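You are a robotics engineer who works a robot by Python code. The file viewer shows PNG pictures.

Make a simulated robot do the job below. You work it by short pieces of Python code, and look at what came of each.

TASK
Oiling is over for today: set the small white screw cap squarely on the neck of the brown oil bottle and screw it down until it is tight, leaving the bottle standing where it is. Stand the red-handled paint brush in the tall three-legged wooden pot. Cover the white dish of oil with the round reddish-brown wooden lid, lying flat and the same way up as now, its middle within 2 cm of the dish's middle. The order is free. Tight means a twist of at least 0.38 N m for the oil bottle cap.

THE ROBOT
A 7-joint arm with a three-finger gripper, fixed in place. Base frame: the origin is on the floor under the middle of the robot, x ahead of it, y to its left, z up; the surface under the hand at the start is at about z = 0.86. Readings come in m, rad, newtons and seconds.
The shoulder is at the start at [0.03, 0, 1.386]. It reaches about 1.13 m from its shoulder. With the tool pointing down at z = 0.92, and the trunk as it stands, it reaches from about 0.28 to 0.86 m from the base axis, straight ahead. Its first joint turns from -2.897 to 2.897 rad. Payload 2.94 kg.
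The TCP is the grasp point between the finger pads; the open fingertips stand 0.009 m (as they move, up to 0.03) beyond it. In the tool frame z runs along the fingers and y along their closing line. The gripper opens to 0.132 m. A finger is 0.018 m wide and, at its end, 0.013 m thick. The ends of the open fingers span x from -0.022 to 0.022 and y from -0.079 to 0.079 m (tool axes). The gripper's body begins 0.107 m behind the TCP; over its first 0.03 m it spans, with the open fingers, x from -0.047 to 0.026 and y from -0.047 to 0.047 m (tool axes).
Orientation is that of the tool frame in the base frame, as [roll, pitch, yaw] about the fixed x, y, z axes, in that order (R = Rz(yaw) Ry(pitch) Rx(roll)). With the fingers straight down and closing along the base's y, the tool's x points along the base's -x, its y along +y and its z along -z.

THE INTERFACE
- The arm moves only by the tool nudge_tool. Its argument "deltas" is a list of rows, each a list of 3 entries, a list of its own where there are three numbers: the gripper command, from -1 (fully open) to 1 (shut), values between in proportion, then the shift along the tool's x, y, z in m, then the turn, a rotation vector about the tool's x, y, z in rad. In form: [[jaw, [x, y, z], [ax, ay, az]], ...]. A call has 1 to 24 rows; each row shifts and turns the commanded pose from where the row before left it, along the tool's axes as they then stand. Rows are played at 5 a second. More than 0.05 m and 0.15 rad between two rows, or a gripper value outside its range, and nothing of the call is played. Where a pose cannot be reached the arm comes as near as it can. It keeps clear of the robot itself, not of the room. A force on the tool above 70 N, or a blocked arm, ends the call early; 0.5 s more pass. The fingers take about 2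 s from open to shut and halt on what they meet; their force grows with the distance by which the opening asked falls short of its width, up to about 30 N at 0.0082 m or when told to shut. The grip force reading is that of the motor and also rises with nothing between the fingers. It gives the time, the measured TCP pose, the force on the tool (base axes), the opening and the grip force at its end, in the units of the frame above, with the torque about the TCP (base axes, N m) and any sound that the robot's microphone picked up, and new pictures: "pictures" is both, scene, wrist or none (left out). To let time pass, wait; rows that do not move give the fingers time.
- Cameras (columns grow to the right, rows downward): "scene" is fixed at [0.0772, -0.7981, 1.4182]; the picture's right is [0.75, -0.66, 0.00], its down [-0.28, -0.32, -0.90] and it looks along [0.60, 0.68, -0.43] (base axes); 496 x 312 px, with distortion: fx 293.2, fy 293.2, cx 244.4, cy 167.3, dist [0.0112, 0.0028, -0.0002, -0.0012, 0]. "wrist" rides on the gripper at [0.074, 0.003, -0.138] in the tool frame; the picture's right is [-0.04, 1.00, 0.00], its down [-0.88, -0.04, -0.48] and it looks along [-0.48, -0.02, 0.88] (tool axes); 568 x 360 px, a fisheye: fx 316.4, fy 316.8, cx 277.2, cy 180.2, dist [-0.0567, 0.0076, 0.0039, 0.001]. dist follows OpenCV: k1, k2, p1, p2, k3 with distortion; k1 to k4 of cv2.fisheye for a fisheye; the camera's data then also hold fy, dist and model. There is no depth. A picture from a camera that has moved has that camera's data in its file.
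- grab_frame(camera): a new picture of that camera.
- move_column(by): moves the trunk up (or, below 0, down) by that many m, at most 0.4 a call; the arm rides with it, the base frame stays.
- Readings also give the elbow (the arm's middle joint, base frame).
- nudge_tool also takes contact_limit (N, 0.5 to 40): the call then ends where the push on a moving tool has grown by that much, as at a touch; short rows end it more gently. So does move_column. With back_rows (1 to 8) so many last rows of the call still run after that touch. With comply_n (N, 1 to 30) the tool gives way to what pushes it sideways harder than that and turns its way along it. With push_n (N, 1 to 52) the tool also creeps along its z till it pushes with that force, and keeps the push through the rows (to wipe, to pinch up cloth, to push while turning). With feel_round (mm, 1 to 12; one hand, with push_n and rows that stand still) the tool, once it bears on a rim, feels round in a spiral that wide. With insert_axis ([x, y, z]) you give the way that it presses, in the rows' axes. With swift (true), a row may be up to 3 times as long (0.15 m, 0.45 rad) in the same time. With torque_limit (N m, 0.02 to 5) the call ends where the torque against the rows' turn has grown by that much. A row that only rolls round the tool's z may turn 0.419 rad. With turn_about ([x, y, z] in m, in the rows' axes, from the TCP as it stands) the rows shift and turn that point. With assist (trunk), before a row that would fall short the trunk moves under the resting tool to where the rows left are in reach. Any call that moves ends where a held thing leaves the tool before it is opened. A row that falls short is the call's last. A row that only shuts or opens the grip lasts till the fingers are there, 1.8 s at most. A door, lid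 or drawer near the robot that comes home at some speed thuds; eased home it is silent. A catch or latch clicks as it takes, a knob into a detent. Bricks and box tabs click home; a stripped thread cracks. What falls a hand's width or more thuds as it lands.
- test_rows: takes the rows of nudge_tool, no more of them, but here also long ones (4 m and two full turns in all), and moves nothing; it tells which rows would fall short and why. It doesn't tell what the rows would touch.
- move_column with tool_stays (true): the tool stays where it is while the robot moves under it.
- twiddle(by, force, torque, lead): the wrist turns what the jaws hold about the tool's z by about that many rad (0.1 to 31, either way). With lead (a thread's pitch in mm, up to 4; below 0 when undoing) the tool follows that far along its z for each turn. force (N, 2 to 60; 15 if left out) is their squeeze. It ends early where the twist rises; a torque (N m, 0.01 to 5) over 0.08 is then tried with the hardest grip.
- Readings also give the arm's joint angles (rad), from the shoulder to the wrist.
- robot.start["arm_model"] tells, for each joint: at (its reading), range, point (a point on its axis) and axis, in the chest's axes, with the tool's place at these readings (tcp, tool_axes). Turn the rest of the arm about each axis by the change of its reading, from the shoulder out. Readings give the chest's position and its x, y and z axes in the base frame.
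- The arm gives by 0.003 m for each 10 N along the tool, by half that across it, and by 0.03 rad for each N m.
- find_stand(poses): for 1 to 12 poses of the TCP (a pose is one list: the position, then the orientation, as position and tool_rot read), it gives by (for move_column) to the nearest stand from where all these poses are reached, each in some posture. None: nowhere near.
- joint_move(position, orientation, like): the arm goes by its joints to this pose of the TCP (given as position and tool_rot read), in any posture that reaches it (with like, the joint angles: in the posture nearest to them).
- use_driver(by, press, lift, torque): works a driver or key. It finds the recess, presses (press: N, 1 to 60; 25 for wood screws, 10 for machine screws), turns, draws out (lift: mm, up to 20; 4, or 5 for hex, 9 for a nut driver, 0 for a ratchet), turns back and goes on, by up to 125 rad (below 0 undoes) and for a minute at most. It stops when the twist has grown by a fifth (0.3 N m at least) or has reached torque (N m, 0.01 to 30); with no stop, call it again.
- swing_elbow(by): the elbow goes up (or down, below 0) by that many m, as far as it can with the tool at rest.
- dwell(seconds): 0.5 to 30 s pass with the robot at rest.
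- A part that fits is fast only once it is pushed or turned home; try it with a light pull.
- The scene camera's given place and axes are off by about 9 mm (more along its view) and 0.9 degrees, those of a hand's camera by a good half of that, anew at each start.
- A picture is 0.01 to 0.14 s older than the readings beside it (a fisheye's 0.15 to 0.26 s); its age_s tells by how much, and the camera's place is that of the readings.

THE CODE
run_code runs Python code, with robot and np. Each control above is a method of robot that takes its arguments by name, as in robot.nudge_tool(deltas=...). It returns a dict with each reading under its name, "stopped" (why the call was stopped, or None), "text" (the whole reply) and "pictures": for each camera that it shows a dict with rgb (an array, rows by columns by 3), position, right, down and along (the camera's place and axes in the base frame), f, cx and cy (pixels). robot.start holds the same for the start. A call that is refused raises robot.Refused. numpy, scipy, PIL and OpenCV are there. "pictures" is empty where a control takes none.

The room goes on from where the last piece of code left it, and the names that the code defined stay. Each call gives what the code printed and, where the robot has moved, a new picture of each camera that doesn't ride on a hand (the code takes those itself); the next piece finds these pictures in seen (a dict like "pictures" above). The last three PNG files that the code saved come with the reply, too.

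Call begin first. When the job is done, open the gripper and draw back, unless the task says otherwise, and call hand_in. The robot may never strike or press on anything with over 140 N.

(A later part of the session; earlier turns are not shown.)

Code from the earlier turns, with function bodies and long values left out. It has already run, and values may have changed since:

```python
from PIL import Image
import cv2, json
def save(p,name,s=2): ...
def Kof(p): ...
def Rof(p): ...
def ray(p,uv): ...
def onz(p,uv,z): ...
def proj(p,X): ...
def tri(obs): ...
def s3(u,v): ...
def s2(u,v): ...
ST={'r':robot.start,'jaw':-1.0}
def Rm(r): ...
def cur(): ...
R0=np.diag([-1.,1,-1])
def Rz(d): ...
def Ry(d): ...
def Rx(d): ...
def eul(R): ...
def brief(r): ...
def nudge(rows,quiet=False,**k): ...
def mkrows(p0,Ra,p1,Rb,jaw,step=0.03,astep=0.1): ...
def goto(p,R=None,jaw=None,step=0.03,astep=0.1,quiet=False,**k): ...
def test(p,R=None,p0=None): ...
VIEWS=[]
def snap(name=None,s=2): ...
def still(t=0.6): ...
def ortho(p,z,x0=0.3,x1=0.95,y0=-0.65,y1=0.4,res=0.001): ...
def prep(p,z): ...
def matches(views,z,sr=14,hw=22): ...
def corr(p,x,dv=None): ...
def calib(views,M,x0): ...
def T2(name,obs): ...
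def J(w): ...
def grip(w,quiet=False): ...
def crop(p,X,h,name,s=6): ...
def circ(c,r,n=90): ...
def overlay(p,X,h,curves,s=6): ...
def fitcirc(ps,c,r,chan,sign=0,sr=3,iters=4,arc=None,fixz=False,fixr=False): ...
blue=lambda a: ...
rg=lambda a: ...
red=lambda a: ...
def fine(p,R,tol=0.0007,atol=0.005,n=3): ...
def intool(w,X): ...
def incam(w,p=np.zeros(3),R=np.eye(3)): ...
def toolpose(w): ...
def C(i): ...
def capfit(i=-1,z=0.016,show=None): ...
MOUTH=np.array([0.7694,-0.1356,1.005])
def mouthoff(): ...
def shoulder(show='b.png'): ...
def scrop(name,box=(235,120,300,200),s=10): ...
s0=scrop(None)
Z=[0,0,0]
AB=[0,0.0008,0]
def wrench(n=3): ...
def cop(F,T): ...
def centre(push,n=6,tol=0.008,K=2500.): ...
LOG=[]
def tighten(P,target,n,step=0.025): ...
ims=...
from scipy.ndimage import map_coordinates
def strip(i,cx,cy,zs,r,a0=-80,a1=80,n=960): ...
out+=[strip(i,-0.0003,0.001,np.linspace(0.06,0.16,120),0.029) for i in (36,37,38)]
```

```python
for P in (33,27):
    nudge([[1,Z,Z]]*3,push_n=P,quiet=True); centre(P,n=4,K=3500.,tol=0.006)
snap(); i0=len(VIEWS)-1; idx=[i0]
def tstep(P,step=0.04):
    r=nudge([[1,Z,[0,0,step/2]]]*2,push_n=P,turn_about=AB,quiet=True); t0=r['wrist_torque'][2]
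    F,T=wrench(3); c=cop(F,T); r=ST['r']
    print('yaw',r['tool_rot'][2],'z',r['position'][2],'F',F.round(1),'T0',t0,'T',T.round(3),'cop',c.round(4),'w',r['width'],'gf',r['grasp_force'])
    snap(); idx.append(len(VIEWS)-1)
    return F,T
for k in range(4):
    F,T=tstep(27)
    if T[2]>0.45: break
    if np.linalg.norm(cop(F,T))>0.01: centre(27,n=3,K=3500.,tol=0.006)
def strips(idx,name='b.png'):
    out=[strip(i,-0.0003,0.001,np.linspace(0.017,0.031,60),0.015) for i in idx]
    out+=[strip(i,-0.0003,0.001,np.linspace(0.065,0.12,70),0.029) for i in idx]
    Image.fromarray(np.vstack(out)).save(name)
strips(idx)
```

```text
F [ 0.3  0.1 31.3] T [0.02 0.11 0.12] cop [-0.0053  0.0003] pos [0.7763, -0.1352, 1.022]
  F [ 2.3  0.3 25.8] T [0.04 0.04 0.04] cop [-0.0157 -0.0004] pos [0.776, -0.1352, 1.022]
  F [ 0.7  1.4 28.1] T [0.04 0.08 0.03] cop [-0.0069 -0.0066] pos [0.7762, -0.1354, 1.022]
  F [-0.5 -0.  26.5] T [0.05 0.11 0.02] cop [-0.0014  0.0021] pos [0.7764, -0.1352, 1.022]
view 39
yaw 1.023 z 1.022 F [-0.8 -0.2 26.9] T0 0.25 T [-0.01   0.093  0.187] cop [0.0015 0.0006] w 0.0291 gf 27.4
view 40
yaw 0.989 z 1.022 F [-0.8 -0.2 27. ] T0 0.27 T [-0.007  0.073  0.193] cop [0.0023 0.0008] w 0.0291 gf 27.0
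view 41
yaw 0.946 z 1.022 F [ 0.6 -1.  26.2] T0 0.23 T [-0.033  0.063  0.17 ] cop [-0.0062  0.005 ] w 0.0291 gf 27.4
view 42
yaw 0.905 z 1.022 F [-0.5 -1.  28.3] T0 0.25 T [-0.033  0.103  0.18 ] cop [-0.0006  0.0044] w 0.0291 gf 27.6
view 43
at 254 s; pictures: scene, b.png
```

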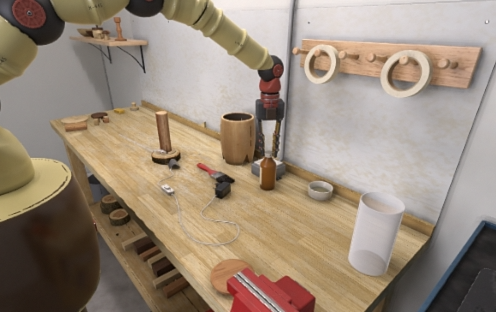

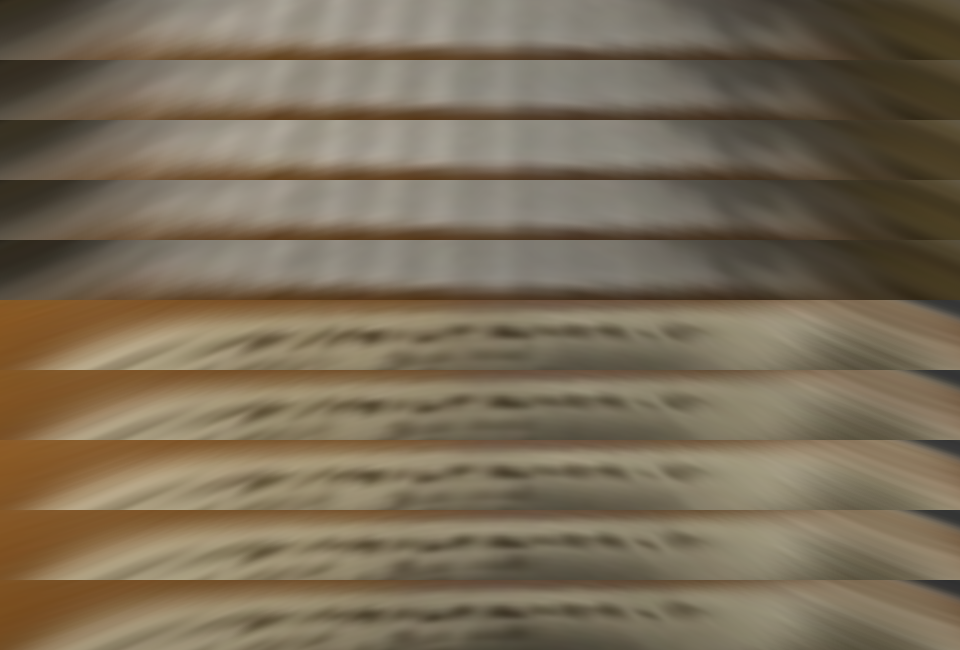

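```python
for P in (20,13,7,3):
    nudge([[1,Z,Z]]*4,push_n=P,quiet=True); centre(P,n=3,K=3500.,tol=0.008 if P>5 else 0.03)
F,T=wrench(2); nudge([[1,[0,0,-F[2]*0.0003],Z]],quiet=True); print(wrench(2))
nudge([[J(w),Z,Z] for w in (0.024,0.028,0.032,0.04,0.05)]+[[J(0.05),Z,Z]]*3)
nudge([[J(0.05),[0,0,-0.012],Z]]*3)
goto([0.771,-0.137,1.06],R0,jaw=-1,astep=0.14); still(); snap('a.png')
a=np.array(Image.fromarray(VIEWS[19]['rgb']).crop((215,45,340,170)).resize((625,625),Image.BICUBIC)); b=np.array(Image.fromarray(VIEWS[-1]['rgb']).crop((215,45,340,170)).resize((625,625),Image.BICUBIC))
Image.fromarray(np.hstack([a,b])).save('b.png')
print(fitcirc([C(-1)],[0.774,-0.135,1.007],0.0148,blue,-1,fixz=True,sr=5))
Image.fromarray(np.hstack([s0,scrop(None)])).save('c.png')
```

```text
F [ 1.1  0.  19.6] T [0.02 0.02 0.12] cop [-0.0102  0.0008] pos [0.7763, -0.135, 1.022]
  F [ 0.9  0.2 19.5] T [0.   0.02 0.08] cop [-0.0085 -0.0017] pos [0.7762, -0.135, 1.022]
  F [ 0.8 -0.2 19.5] T [0.01 0.   0.04] cop [-0.0067  0.0024] pos [0.7762, -0.135, 1.022]
  F [ 3.2  0.1 13.5] T [ 0.   -0.14  0.  ] cop [-0.0275 -0.0008] pos [0.7738, -0.1357, 1.021]
  F [ 2.4 -0.4 12.8] T [-0.04 -0.06  0.  ] cop [-0.025   0.0013] pos [0.7743, -0.1357, 1.0208]
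  F [ 1.2 -0.5 13.1] T [ 0.02 -0.03  0.01] cop [-0.0115  0.0072] pos [0.7744, -0.1357, 1.0208]
  F [ 2.4 -0.3  7.1] T [-0.02 -0.12  0.01] cop [-0.0362  0.003 ] pos [0.774, -0.1357, 1.021]
  F [1.5 0.6 7.1] T [ 0.02 -0.1  -0.01] cop [-0.0187 -0.011 ] pos [0.7743, -0.1359, 1.0209]
  F [1.2 0.7 7. ] T [ 0.03 -0.03 -0.01] cop [-0.0223 -0.011 ] pos [0.7743, -0.1359, 1.0209]
  F [ 0.9 -0.7  2.4] T [-0.06 -0.12  0.02] cop [-0.0081  0.0177] pos [0.7739, -0.1355, 1.0209]
(array([ 0.63 , -0.215,  3.04 ]), array([-0.055, -0.07 ,  0.015]))
t 278.9 pos [0.7736, -0.1352, 1.0215] rot [3.132, -0.001, 0.9] F [-0.1, 1.0, 0.1] T [-0.01, -0.02, 0.03] w 0.0496 gf 0.0 stop None
    ['mean force: [0.23, -0.11, 0.57]', "joints allow a turn about the tool's z of: [0.873, -5.061]"]
t 279.9 pos [0.7727, -0.1354, 1.0585] rot [3.132, -0.001, 0.9] F [0.0, 0.1, 0.6] T [-0.03, 0.0, 0.02] w 0.0496 gf 0.0 stop None
    ["joints allow a turn about the tool's z of: [0.873, -5.061]"]
t 283.7 pos [0.7726, -0.1371, 1.0586] rot [3.14, -0.005, 3.141] F [-0.6, 0.8, 0.7] T [-0.04, 0.0, 0.0] w 0.1316 gf 0.1 stop None
    ["joints allow a turn about the tool's z of: [3.142, -2.793]"]
view 44
(array([ 0.7734, -0.1352,  1.007 ,  0.0162]), np.float64(1.0393591195031))
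at 284 s; pictures: scene, a.png, b.png, c.png
```

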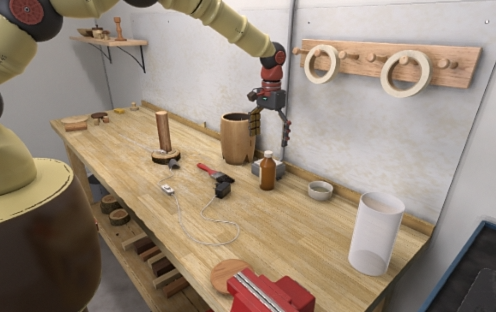

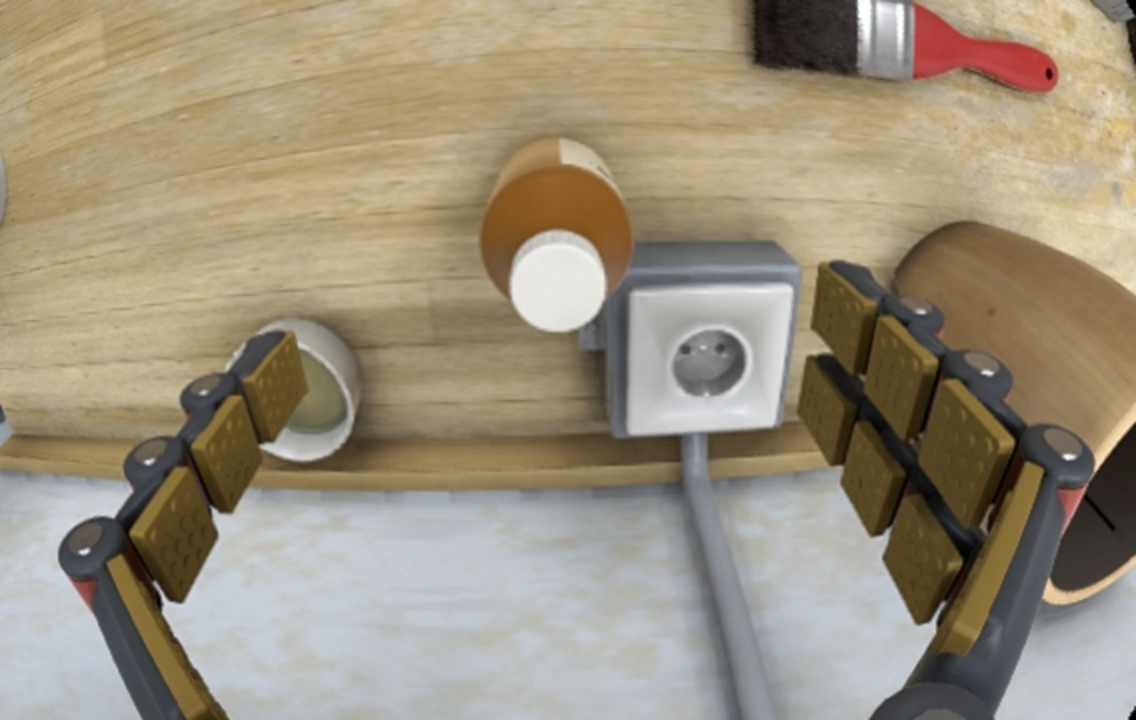

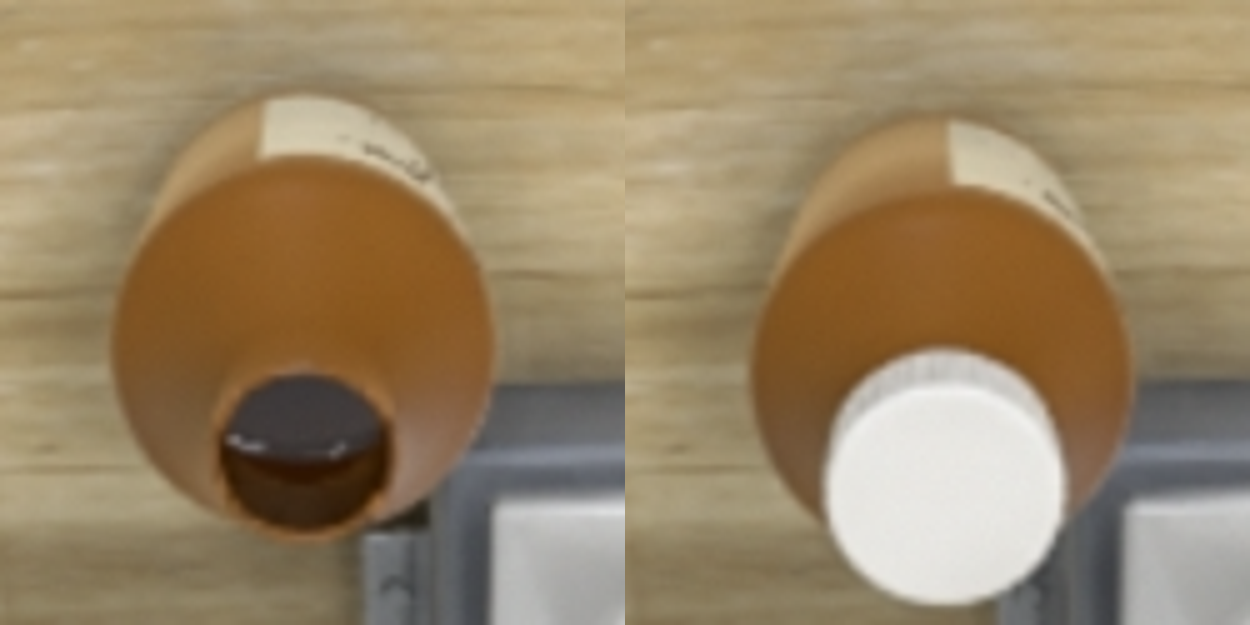

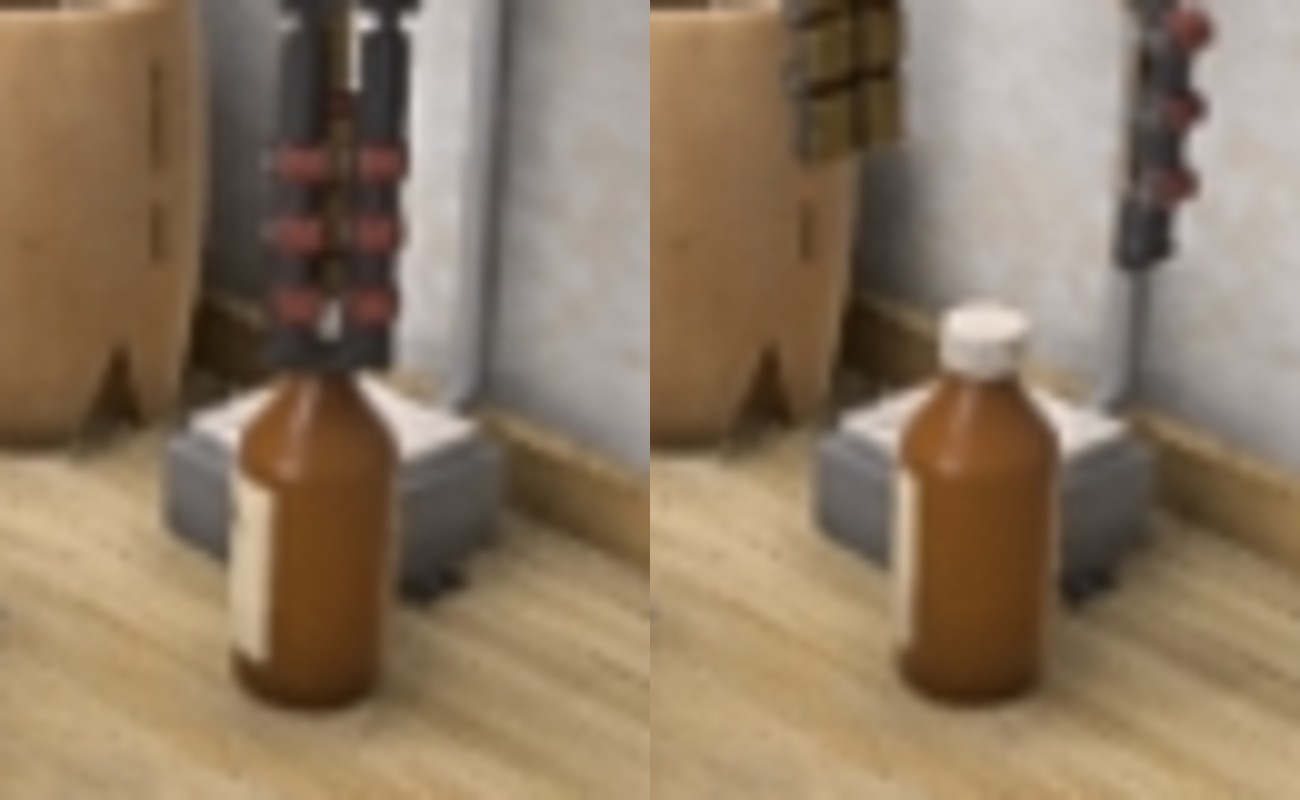

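```python
CAPZ=1.0065
def capworld(guess=None,show='b.png',sr=3):
    q=C(-1)
    if guess is None: guess=CAPW
    x,e=fitcirc([q],[guess[0],guess[1],CAPZ],0.0149,blue,-1,fixz=True,sr=sr)
    print('cap',x,round(e,2),'tool',intool(q,x[:3]),'tcp',q['tp'],'tool z',q['tR'][:,2])
    Image.fromarray(overlay(q,x[:3],60,[(circ(x[:3],x[3],40),(255,0,0))])).save(show)
    return x[:3],intool(q,x[:3])
CAPW,_=capworld([0.775,-0.135],sr=2)
goto([CAPW[0],CAPW[1],1.055],Rz(20)@R0,jaw=J(0.04),quiet=True); still(); snap(); CAPW,t=capworld(sr=2)
nudge([[J(0.04),[t[0],t[1]-0.0008,0.012],Z]]); still(); snap('a.png'); CAPW,t=capworld(sr=2)
```

```text
cap [ 0.7755 -0.1353  1.0065  0.0149] 0.13 tool [-0.0033  0.0023  0.0527] tcp [ 0.7724 -0.1375  1.0592] tool z [-0.004  -0.0009 -1.    ]
view 45
cap [ 0.7747 -0.1362  1.0065  0.015 ] 0.27 tool [0.0003 0.0008 0.0486] tcp [ 0.7751 -0.1368  1.0551] tool z [ 0.0037 -0.0022 -1.    ]
t 287.4 pos [0.7746, -0.1341, 1.0436] rot [-3.139, 0.004, -2.789] F [-0.4, 0.2, -0.8] T [0.03, 0.02, 0.01] w 0.0398 gf 0.1 stop None
    ["joints allow a turn about the tool's z of: [3.491, -2.443]"]
view 46
cap [ 0.775  -0.1341  1.0065  0.0151] 0.23 tool [-0.0001  0.0007  0.0363] tcp [ 0.775  -0.1346  1.0429] tool z [ 0.005  -0.0019 -1.    ]
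at 288 s; pictures: scene, a.png, b.png
```

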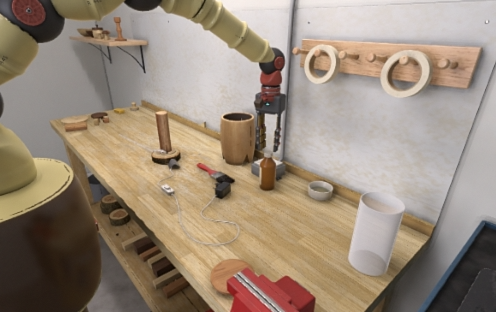

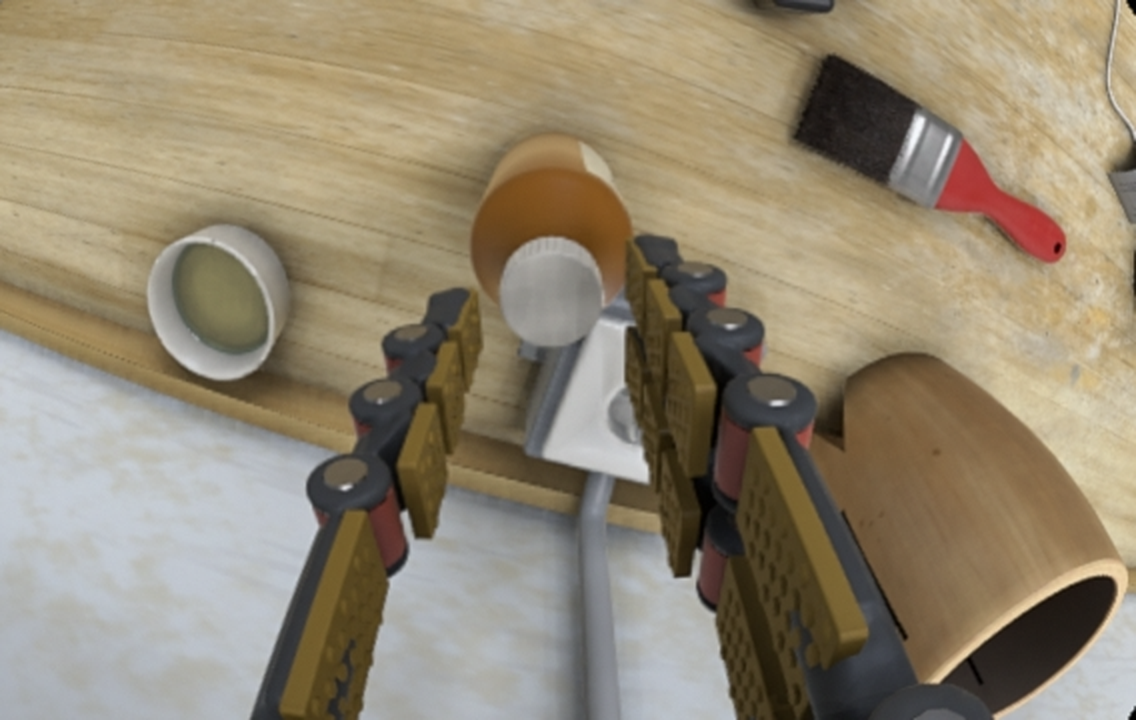

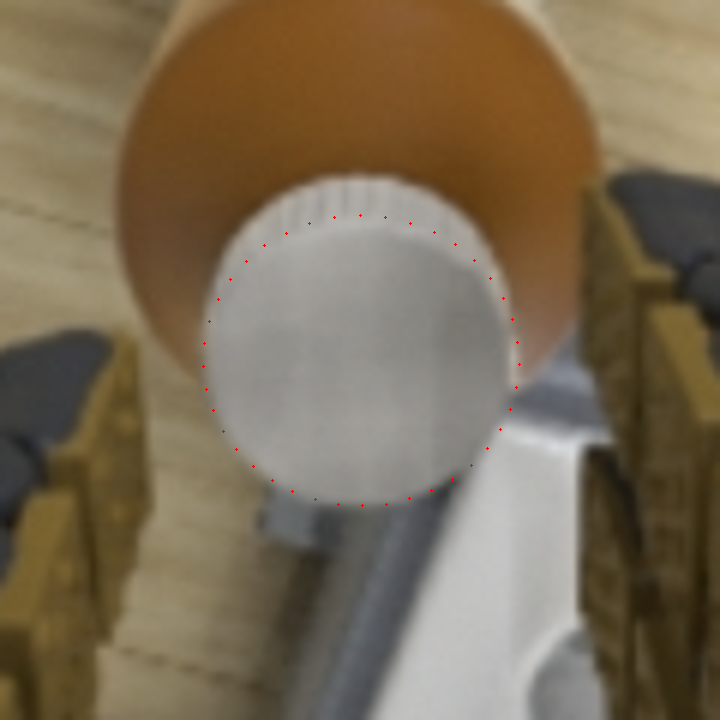

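```python
def centre(push,n=6,tol=0.008,K=3500.):
    j=ST['jaw']
    for i in range(n):
        F,T=wrench(2); c=cop(F,T)
        print('  F',F.round(1),'T',T.round(2),'cop',c.round(4),'pos',ST['r']['position'],'w',ST['r']['width'])
        if np.linalg.norm(c)<tol: break
        d=-c*F[2]/0.17/K; nn=np.linalg.norm(d)
        if nn>0.0008: d*=0.0008/nn
        R=cur()[1]; nudge([[j,(R.T@np.r_[d,0]).tolist(),Z]]+[[j,Z,Z]]*2,push_n=push,quiet=True)
    return F,T
grip(0.021)
j=ST['jaw']
nudge([[j,[-0.0002,0,0],Z]]+[[j,[0,0,0.001],Z]]*14,contact_limit=3)
for P in (6,12,18,24,30):
    nudge([[j,Z,Z]]*4,push_n=P,quiet=True); centre(P,n=4,tol=0.008 if P>10 else 0.015)
snap('a.png'); 
def wcrop(name,box=(215,55,340,200),s=6):
    im=Image.fromarray(VIEWS[-1]['rgb']).crop(box); im.resize((im.width*s,im.height*s),Image.BICUBIC).save(name)
wcrop('b.png'); scrop('c.png')
```

```text
t 289.4 pos [0.7745, -0.1344, 1.0438] rot [-3.139, 0.002, -2.789] F [0.2, 0.6, -0.4] T [0.0, 0.08, -0.02] w 0.0204 gf 0.1 stop None
    ['mean force: [-0.01, -0.28, 0.09]', "joints allow a turn about the tool's z of: [3.491, -2.443]"]
t 292.3 pos [0.7748, -0.1345, 1.0344] rot [-3.138, 0.001, -2.788] F [0.8, -0.6, 1.0] T [-0.01, 0.02, 0.01] w 0.0204 gf 0.0 stop stopped in row 12: the force on the tool changed by as much as was asked; the commanded pose now lies on the row's line, as far along as the tool got
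    ["joints allow a turn about the tool's z of: [3.491, -2.443]", "stopped in row 12: the force on the tool changed by as much as was asked; the commanded pose now lies on the row's line, as far along as the tool got"]
  F [-0.9 -0.3  7. ] T [0.04 0.04 0.02] cop [0.0158 0.0128] pos [0.7748, -0.1345, 1.0342] w 0.0204
  F [-1.1  0.2  5.8] T [0.04 0.07 0.  ] cop [0.022  0.0009] pos [0.775, -0.1346, 1.0343] w 0.0204
  F [-0.2 -0.3  5.3] T [-0.02  0.01 -0.  ] cop [0.0062 0.0079] pos [0.7748, -0.1345, 1.0343] w 0.0204
  F [-1.6 -0.4 12.2] T [0.02 0.11 0.  ] cop [0.013  0.0076] pos [0.775, -0.1344, 1.0341] w 0.0204
  F [-1.8 -0.5 12.3] T [0.06 0.1  0.01] cop [0.0171 0.0118] pos [0.775, -0.1344, 1.0341] w 0.0204
  F [-0.4  0.6 10.3] T [0.08 0.   0.02] cop [ 0.0062 -0.0023] pos [0.7749, -0.1346, 1.0342] w 0.0204
  F [-2.3  0.9 19.1] T [ 0.06  0.12 -0.02] cop [ 0.0148 -0.0046] pos [0.7751, -0.1346, 1.034] w 0.0207
  F [-1.4 -0.2 17.2] T [ 0.01  0.08 -0.01] cop [0.0099 0.0022] pos [0.775, -0.1344, 1.034] w 0.0207
  F [-1.  -0.2 17. ] T [ 0.04  0.06 -0.03] cop [0.0064 0.0045] pos [0.775, -0.1344, 1.034] w 0.0207
  F [-2.9 -0.  23.7] T [0.06 0.13 0.05] cop [0.0158 0.0028] pos [0.7753, -0.1343, 1.0339] w 0.0207
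  F [-1.7  1.  23.8] T [ 0.06  0.14 -0.03] cop [ 0.0065 -0.0049] pos [0.7752, -0.1345, 1.0339] w 0.0207
  F [-1.8  0.8 23.6] T [ 0.06  0.11 -0.02] cop [ 0.0086 -0.0038] pos [0.7752, -0.1345, 1.0339] w 0.0207
  F [-0.3  0.1 23.2] T [0.04 0.08 0.02] cop [-0.0009  0.0011] pos [0.775, -0.1344, 1.0339] w 0.0207
  F [-3.1  0.7 30.3] T [0.07 0.18 0.  ] cop [ 0.0116 -0.0018] pos [0.7753, -0.135, 1.0338] w 0.0211
  F [-2.8  0.1 30. ] T [0.03 0.16 0.  ] cop [0.0106 0.0003] pos [0.7752, -0.1349, 1.0338] w 0.0211
  F [ 0.2  0.3 29.2] T [-0.01  0.08  0.  ] cop [-0.0042 -0.0021] pos [0.7748, -0.1349, 1.0338] w 0.0211
view 47
at 322 s; pictures: scene, a.png, b.png, c.png
```

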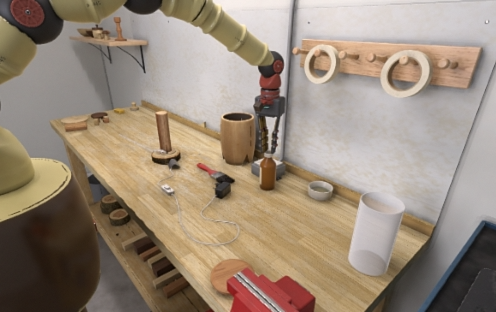

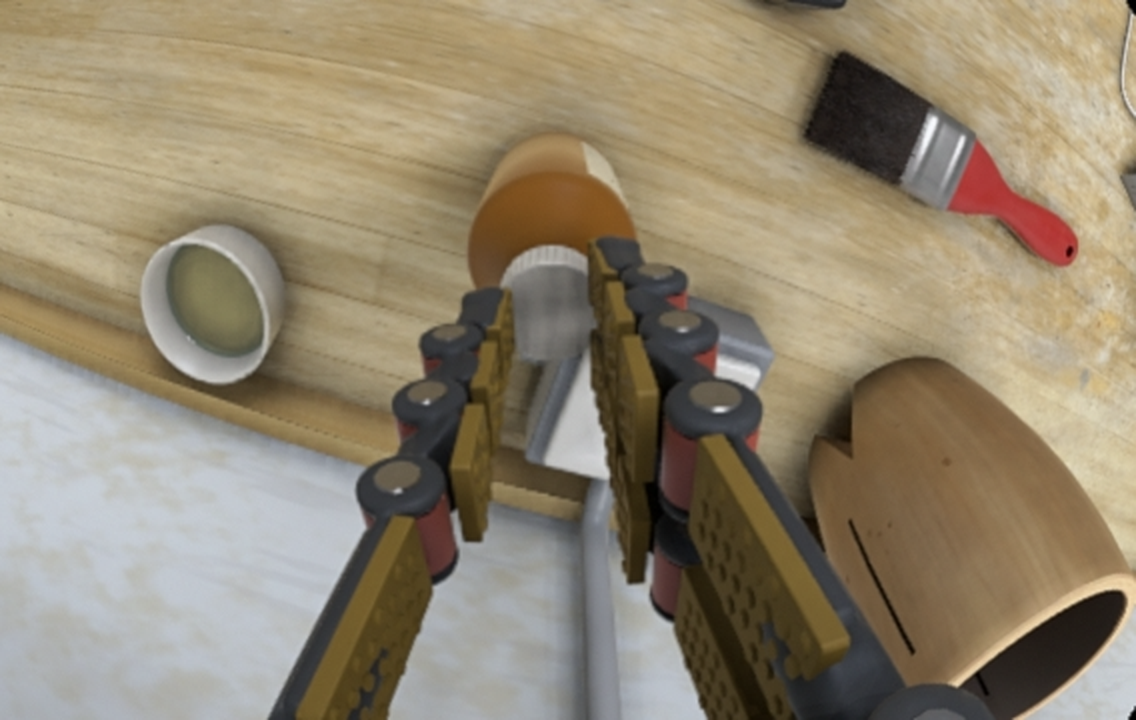

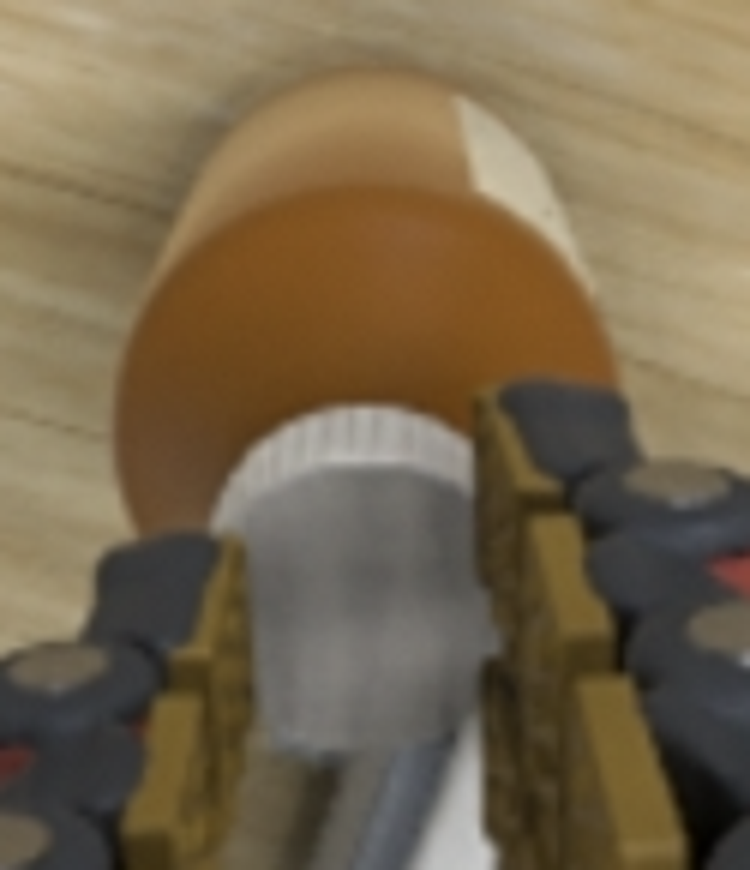

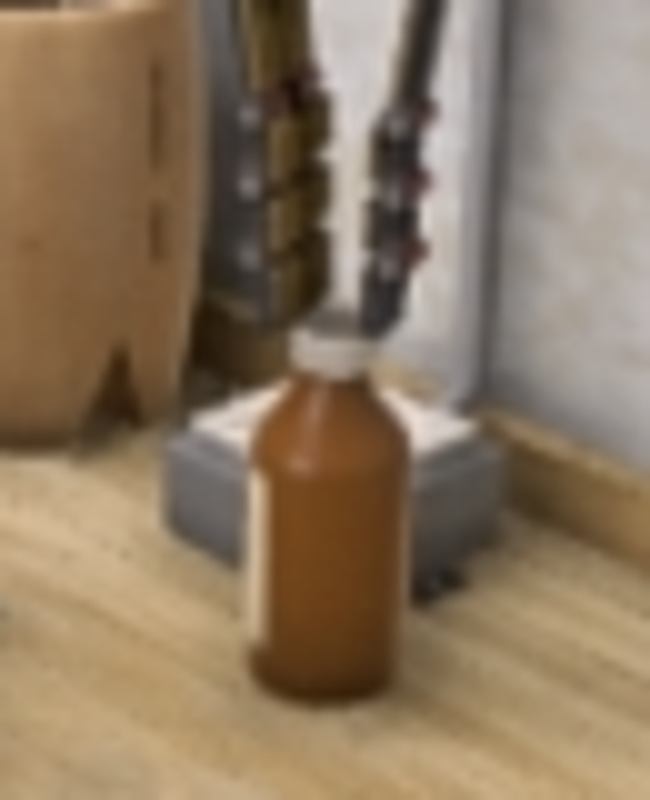

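```python
ok=True
for P in (35,40,45,50):
    nudge([[j,Z,Z]]*4,push_n=P,quiet=True); centre(P,n=4,tol=0.005,K=4500.)
    if ST['r']['width']>0.0235 or ST['r']['position'][2]<1.032: ok=False; break
snap(); idx=[len(VIEWS)-1]
def tstep(P,step=0.04):
    j=ST['jaw']
    r=nudge([[j,Z,[0,0,step/2]]]*2,push_n=P,turn_about=AB,quiet=True); t0=r['wrist_torque'][2]
    ex=[l for l in r['text'].split('\n') if not l.startswith(('t:','position','tool_rot','wrist_force','wrist_torque','width','grasp_force','joint','elbow','trunk travel','chest'))]
    F,T=wrench(2); c=cop(F,T); r=ST['r']
    print('yaw',r['tool_rot'][2],'z',r['position'][2],'F',F.round(1),'T0',t0,'T',T.round(3),'cop',c.round(4),'w',r['width'],ex)
    snap(); idx.append(len(VIEWS)-1)
    return F,T,t0
if ok:
    for k in range(3):
        F,T,t0=tstep(50,0.035)
        if t0>0.5 or ST['r']['width']>0.0235: break
        if np.linalg.norm(cop(F,T))>0.008: centre(50,n=3,tol=0.005,K=4500.)
def strips(idx,name='b.png',dz=0.012):
    out=[strip(i,-0.0003,0.001,np.linspace(0.017,0.031,60)+dz,0.015) for i in idx]
    out+=[strip(i,-0.0003,0.001,np.linspace(0.065,0.12,70)+dz,0.029) for i in idx]
    Image.fromarray(np.vstack(out)).save(name)
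strips(idx); wcrop('a.png')
```

```text
F [-1.4  0.4 36.3] T [0.04 0.11 0.02] cop [ 0.0034 -0.0008] pos [0.7749, -0.1348, 1.0337] w 0.0216
  F [-3.2  0.9 39.8] T [-0.02  0.22 -0.02] cop [ 0.0086 -0.0046] pos [0.7753, -0.1348, 1.0336] w 0.0216
  F [-2.9  0.3 39.8] T [ 0.    0.18 -0.01] cop [ 0.0081 -0.0012] pos [0.7753, -0.1348, 1.0336] w 0.0216
  F [-3.3  0.4 39.9] T [0.   0.2  0.02] cop [ 0.0095 -0.0015] pos [0.7754, -0.1348, 1.0336] w 0.0216
  F [-0.8 -0.  40.4] T [-0.06  0.12 -0.  ] cop [ 0.0002 -0.0015] pos [0.775, -0.1347, 1.0336] w 0.0216
  F [-1.4  0.3 45.1] T [-0.08  0.16  0.02] cop [ 0.0018 -0.0029] pos [0.775, -0.1346, 1.0335] w 0.022
  F [-1.9  0.9 49.7] T [-0.08  0.2   0.01] cop [ 0.0026 -0.0049] pos [0.775, -0.1346, 1.0334] w 0.0225
  F [-1.8  0.4 49.6] T [-0.11  0.17  0.  ] cop [ 0.003  -0.0034] pos [0.7751, -0.1346, 1.0334] w 0.0225
view 48
yaw -2.817 z 1.0334 F [-2.5 -0.5 50.9] T0 0.29 T [-0.17   0.195  0.21 ] cop [ 0.0045 -0.0017] w 0.0225 []
view 49
yaw -2.848 z 1.033 F [-2.1  0.4 50.7] T0 0.37 T [-0.075  0.19   0.25 ] cop [ 0.0033 -0.0028] w 0.0225 []
view 50
yaw -2.886 z 1.033 F [-1.6  0.1 50.6] T0 0.38 T [-0.095  0.215  0.3  ] cop [ 0.0014 -0.0021] w 0.0225 []
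view 51
at 343 s; pictures: scene, b.png, a.png
```

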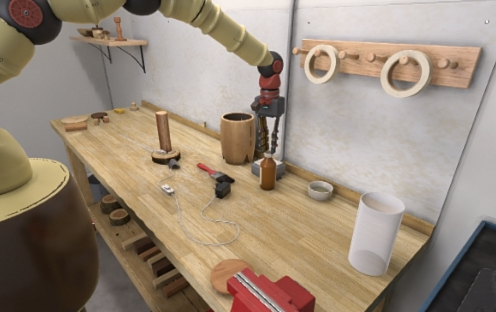

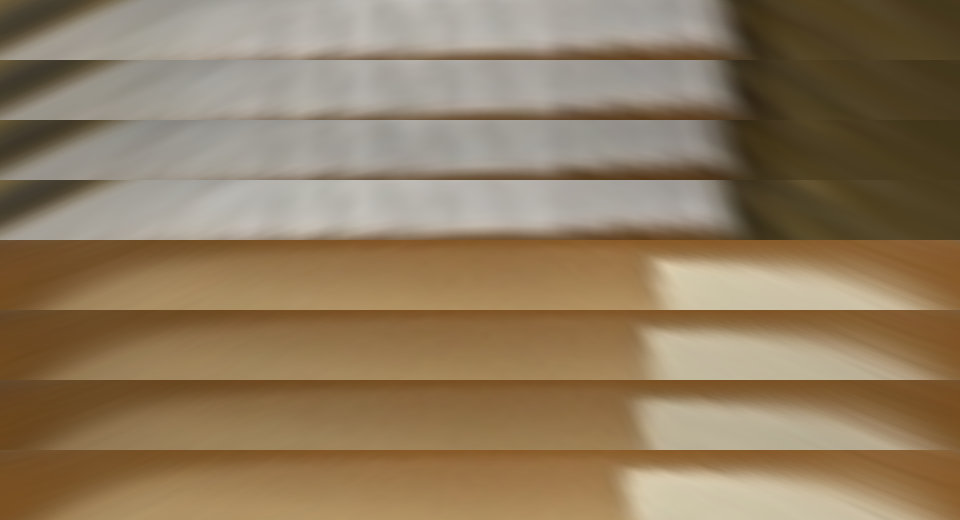

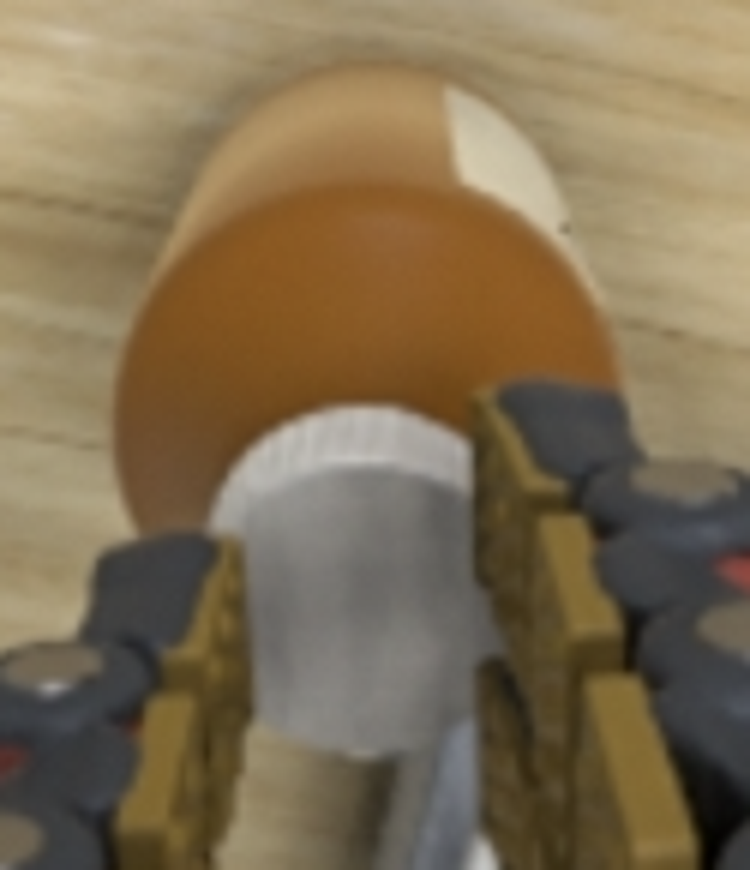

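```python
idx=idx[-1:]
for k in range(5):
    F,T,t0=tstep(52,0.035)
    if t0>0.52 or ST['r']['width']>0.024: break
    if np.linalg.norm(cop(F,T))>0.008: centre(52,n=3,tol=0.005,K=4500.)
strips(idx); wcrop('a.png')
```

```text
yaw -2.92 z 1.0329 F [-1.3 -0.1 51.9] T0 0.43 T [-0.105  0.175  0.36 ] cop [ 0.001  -0.0018] w 0.0225 []
view 52
yaw -2.951 z 1.0329 F [-1.4 -0.  52.2] T0 0.45 T [-0.07  0.2   0.35] cop [ 0.0009 -0.0012] w 0.0225 []
view 53
yaw -2.987 z 1.0329 F [-1.7  0.4 52.2] T0 0.45 T [-0.07   0.205  0.385] cop [ 0.0017 -0.0025] w 0.0225 []
view 54
yaw -3.024 z 1.0329 F [-0.8 -0.5 51.6] T0 0.43 T [-0.1   0.2   0.37] cop [-0.0012 -0.0003] w 0.0225 []
view 55
yaw -3.056 z 1.0329 F [-1.2 -0.5 52. ] T0 0.44 T [-0.15   0.225  0.35 ] cop [-0.0005 -0.0011] w 0.0225 []
view 56
at 352 s; pictures: scene, b.png, a.png
```

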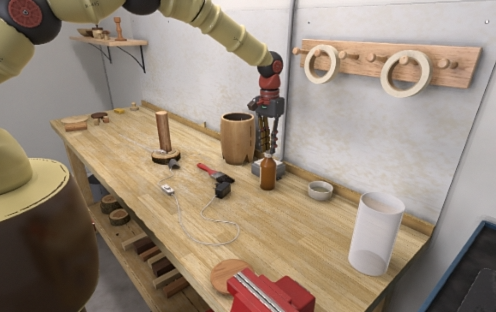

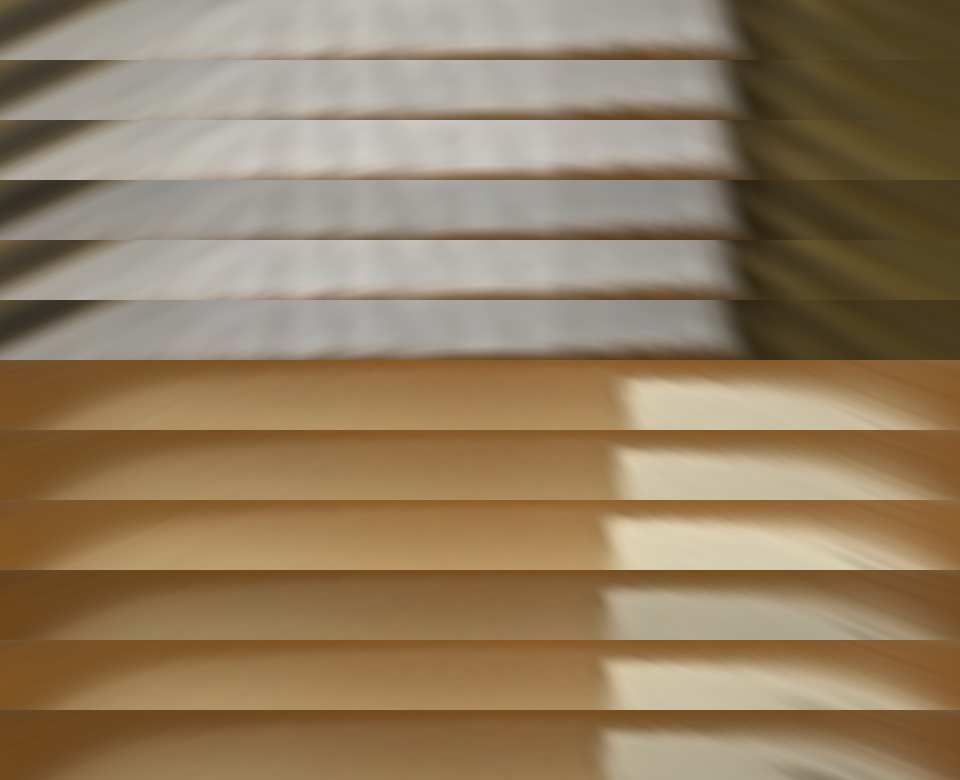

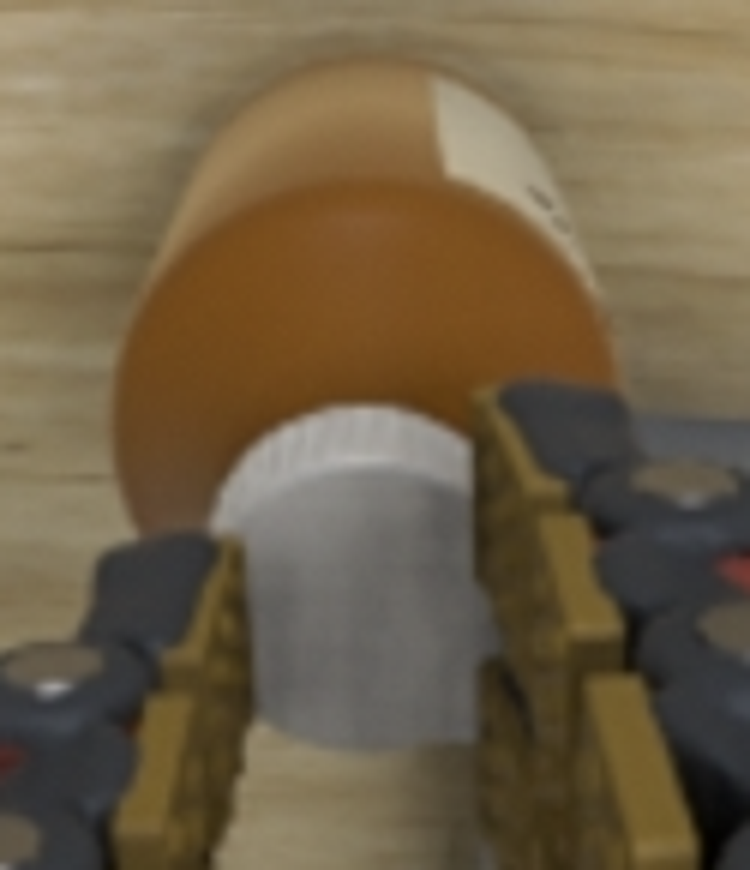

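```python
for k in range(4):
    R=cur()[1]
    nudge([[j,(R.T@np.array([-0.00008,0,-0.0007])).tolist(),Z]]+[[j,Z,Z]]*2,quiet=True)
    F,T=wrench(2); print(F.round(1),T.round(2),cop(F,T).round(4),ST['r']['width'],ST['r']['position'])
    if F[2]>59.5 or ST['r']['width']>0.0238 or np.linalg.norm(cop(F,T))>0.01: break
snap(); idx=[len(VIEWS)-1]
if ST['r']['width']<=0.0238 and np.linalg.norm(cop(F,T))<0.01:
  for k in range(3):
    r=nudge([[j,Z,[0,0,0.0175]]]*2,turn_about=AB); t0=r['wrist_torque'][2]
    F,T=wrench(2); print(F.round(1),T.round(2),cop(F,T).round(4),ST['r']['width'],ST['r']['position'])
    snap(); idx.append(len(VIEWS)-1)
    if r['stopped'] or np.linalg.norm(cop(F,T))>0.012: break
strips(idx); wcrop('a.png')
```

```text
[-0.8 -0.6 52.2] [-0.12  0.22  0.2 ] [-0.0017 -0.0002] 0.0225 [0.7754, -0.1335, 1.0329]
[-1.  -0.4 53.2] [-0.1   0.23  0.12] [-0.001  -0.0006] 0.0225 [0.7754, -0.1335, 1.0329]
[-0.9 -0.2 54.5] [-0.08  0.24  0.08] [-0.0016 -0.0006] 0.0227 [0.7754, -0.1335, 1.0329]
[-0.9 -0.1 54.8] [-0.08  0.23  0.08] [-0.0013 -0.0012] 0.0227 [0.7755, -0.1335, 1.0329]
view 57
t 359.6 pos [0.7759, -0.1345, 1.0334] rot [-3.131, 0.027, -3.091] F [-1.2, -0.7, 53.9] T [-0.13, 0.2, 0.48] w 0.0227 gf 5.4 stop None
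    ["joints allow a turn about the tool's z of: [3.142, -2.793]"]
[-1.2 -0.5 54.4] [-0.1   0.24  0.35] [-0.0005 -0.0002] 0.0227 [0.7759, -0.1344, 1.0334]
view 58
t 361.2 pos [0.7758, -0.1344, 1.0334] rot [-3.127, 0.028, -3.119] F [-0.1, 0.5, 54.0] T [-0.08, 0.16, 0.52] w 0.0227 gf 6.0 stop None
    ["joints allow a turn about the tool's z of: [3.142, -2.793]"]
[-0.3 -0.4 55.7] [-0.12  0.2   0.38] [-0.0025 -0.0009] 0.0227 [0.776, -0.1343, 1.0334]
view 59
t 362.9 pos [0.7759, -0.1346, 1.0334] rot [-3.131, 0.028, 3.129] F [-1.1, 0.0, 53.8] T [-0.11, 0.2, 0.48] w 0.0227 gf 6.4 stop None
    ["joints allow a turn about the tool's z of: [3.142, -2.793]"]
[-0.6 -0.5 54.5] [-0.1  0.2  0.4] [-0.0018 -0.0002] 0.0227 [0.776, -0.1346, 1.0334]
view 60
at 364 s; pictures: scene, b.png, a.png
```

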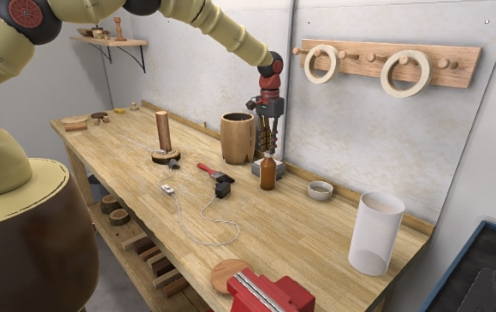

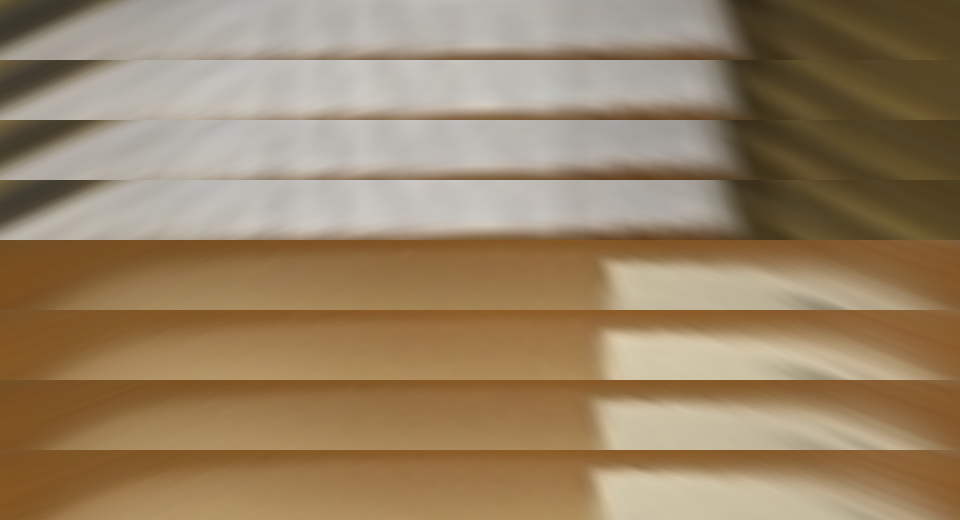

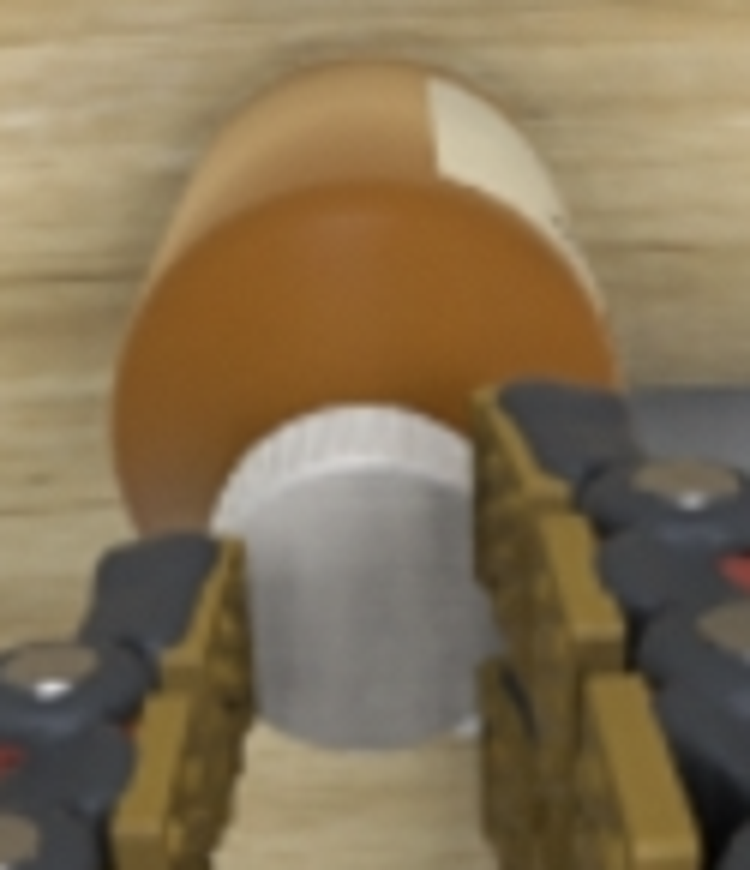

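```python
for P in (48,41,34,27,20,14,8,4):
    nudge([[j,Z,Z]]*3,push_n=P,quiet=True); centre(P,n=3,tol=0.01 if P>10 else 0.02)
nudge([[j,[0,0,-0.001],Z]]*3+[[j,[0,0,-0.006],Z]]*3)
goto([0.772,-0.136,1.06],R0,jaw=J(0.07)); still(); snap('a.png')
CAPW,t=capworld(sr=2)
def labelang(i,c):
    q=C(i); a=np.radians(np.linspace(110,250,561))
    prof=0
    for z in (0.90,0.91,0.92,0.93):
        P=np.c_[c[0]+0.029*np.cos(a),c[1]+0.029*np.sin(a),np.full_like(a,z)]; uv=proj(q,P)
        prof=prof+map_coordinates(q['rgb'][...,2].astype(float),[uv[:,1],uv[:,0]],order=1)
    d=np.gradient(np.convolve(prof,np.ones(9)/9,'same'))[100:-100]
    return np.degrees(a[100:-100][d.argmin()])
print([labelang(i,MOUTH) for i in (18,19,20)],labelang(44,[0.7755,-0.1353]),labelang(-1,CAPW))
Image.fromarray(np.hstack([s0,scrop(None)])).save('c.png')
```

```text
F [-0.6 -0.7 49.3] T [-0.08  0.16  0.25] cop [-0.0014  0.0009] pos [0.7761, -0.1346, 1.0335] w 0.0222
  F [ 1.1 -0.6 41.6] T [-0.06  0.08  0.15] cop [-0.0067  0.0011] pos [0.7761, -0.1346, 1.0336] w 0.0219
  F [ 3.4 -1.  33. ] T [-0.02 -0.02  0.06] cop [-0.0174  0.0048] pos [0.7757, -0.1346, 1.0338] w 0.0212
  F [ 2.4  0.1 35.2] T [0.02 0.02 0.03] cop [-0.0123  0.    ] pos [0.7757, -0.1349, 1.0337] w 0.0217
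  F [ 1.4 -0.6 33.7] T [-0.04  0.04  0.02] cop [-0.008   0.0022] pos [0.7759, -0.1347, 1.0338] w 0.0212
  F [ 3.  -1.1 27.1] T [-0.06 -0.05 -0.02] cop [-0.017   0.0052] pos [0.7757, -0.1346, 1.0339] w 0.0212
  F [ 1.7 -0.4 27.3] T [-0.01  0.02  0.  ] cop [-0.0116  0.0022] pos [0.7757, -0.1348, 1.0339] w 0.0212
  F [ 2.  -0.2 27.1] T [ 0.    0.02 -0.02] cop [-0.0134  0.0014] pos [0.7757, -0.1348, 1.0339] w 0.0212
  F [ 0.9  0.  19.5] T [ 0.   -0.01  0.04] cop [-0.0072 -0.0003] pos [0.7773, -0.1353, 1.0331] w 0.0209
  F [ 2.5 -0.2 14.2] T [ 0.02 -0.04 -0.03] cop [-0.0277  0.0029] pos [0.7769, -0.1353, 1.0333] w 0.0203
  F [ 2.6 -0.2 14.3] T [ 0.02 -0.06  0.  ] cop [-0.0274  0.004 ] pos [0.7769, -0.1353, 1.0333] w 0.0203
  F [ 0.8 -0.3 13.1] T [ 0.02 -0.    0.  ] cop [-0.0095  0.005 ] pos [0.7772, -0.1353, 1.0332] w 0.0203
  F [ 1.5 -0.3  8.4] T [ 0.   -0.04 -0.01] cop [-0.0253  0.0064] pos [0.7769, -0.1352, 1.0334] w 0.0203
  F [1.4 0.1 7.8] T [ 0.03 -0.01 -0.02] cop [-0.0296  0.0014] pos [0.7771, -0.1355, 1.0334] w 0.0203
  F [1.5 0.3 8.2] T [ 0.06 -0.03  0.  ] cop [-0.0271 -0.0006] pos [0.7771, -0.1355, 1.0334] w 0.0203
  F [ 0.8 -0.6  3.8] T [-0.   -0.01  0.  ] cop [-0.036   0.0243] pos [0.7772, -0.1352, 1.0335] w 0.0199
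  F [ 0.8 -0.7  3.7] T [-0.   -0.   -0.02] cop [-0.0339  0.032 ] pos [0.7772, -0.1352, 1.0335] w 0.0199
  F [-0.8  0.2  4.3] T [0.02 0.04 0.02] cop [ 0.0224 -0.003 ] pos [0.7774, -0.1355, 1.0335] w 0.0205
t 401.0 pos [0.7758, -0.1351, 1.034] rot [3.141, 0.002, 3.113] F [-0.1, 0.2, 0.1] T [0.01, 0.01, -0.02] w 0.0205 gf 0.1 stop stopped in row 5: the held thing left the tool; the commanded pose is now the measured one
    ["joints allow a turn about the tool's z of: [3.142, -2.793]", 'stopped in row 5: the held thing left the tool; the commanded pose is now the measured one']
t 402.2 pos [0.7693, -0.1363, 1.0609] rot [3.141, 0.001, 3.139] F [0.0, -0.7, 0.1] T [-0.02, -0.02, 0.0] w 0.0695 gf 0.2 stop None
    ["joints allow a turn about the tool's z of: [3.142, -2.793]"]
view 61
cap [ 0.7754 -0.1347  1.0065  0.0149] 0.13 tool [-0.0061  0.0013  0.0538] tcp [ 0.7692 -0.136   1.0603] tool z [ 0.001   0.0002 -1.    ]
[np.float64(192.75), np.float64(189.25), np.float64(190.5)] 174.25 158.25
at 403 s; pictures: scene, a.png, b.png, c.png
```

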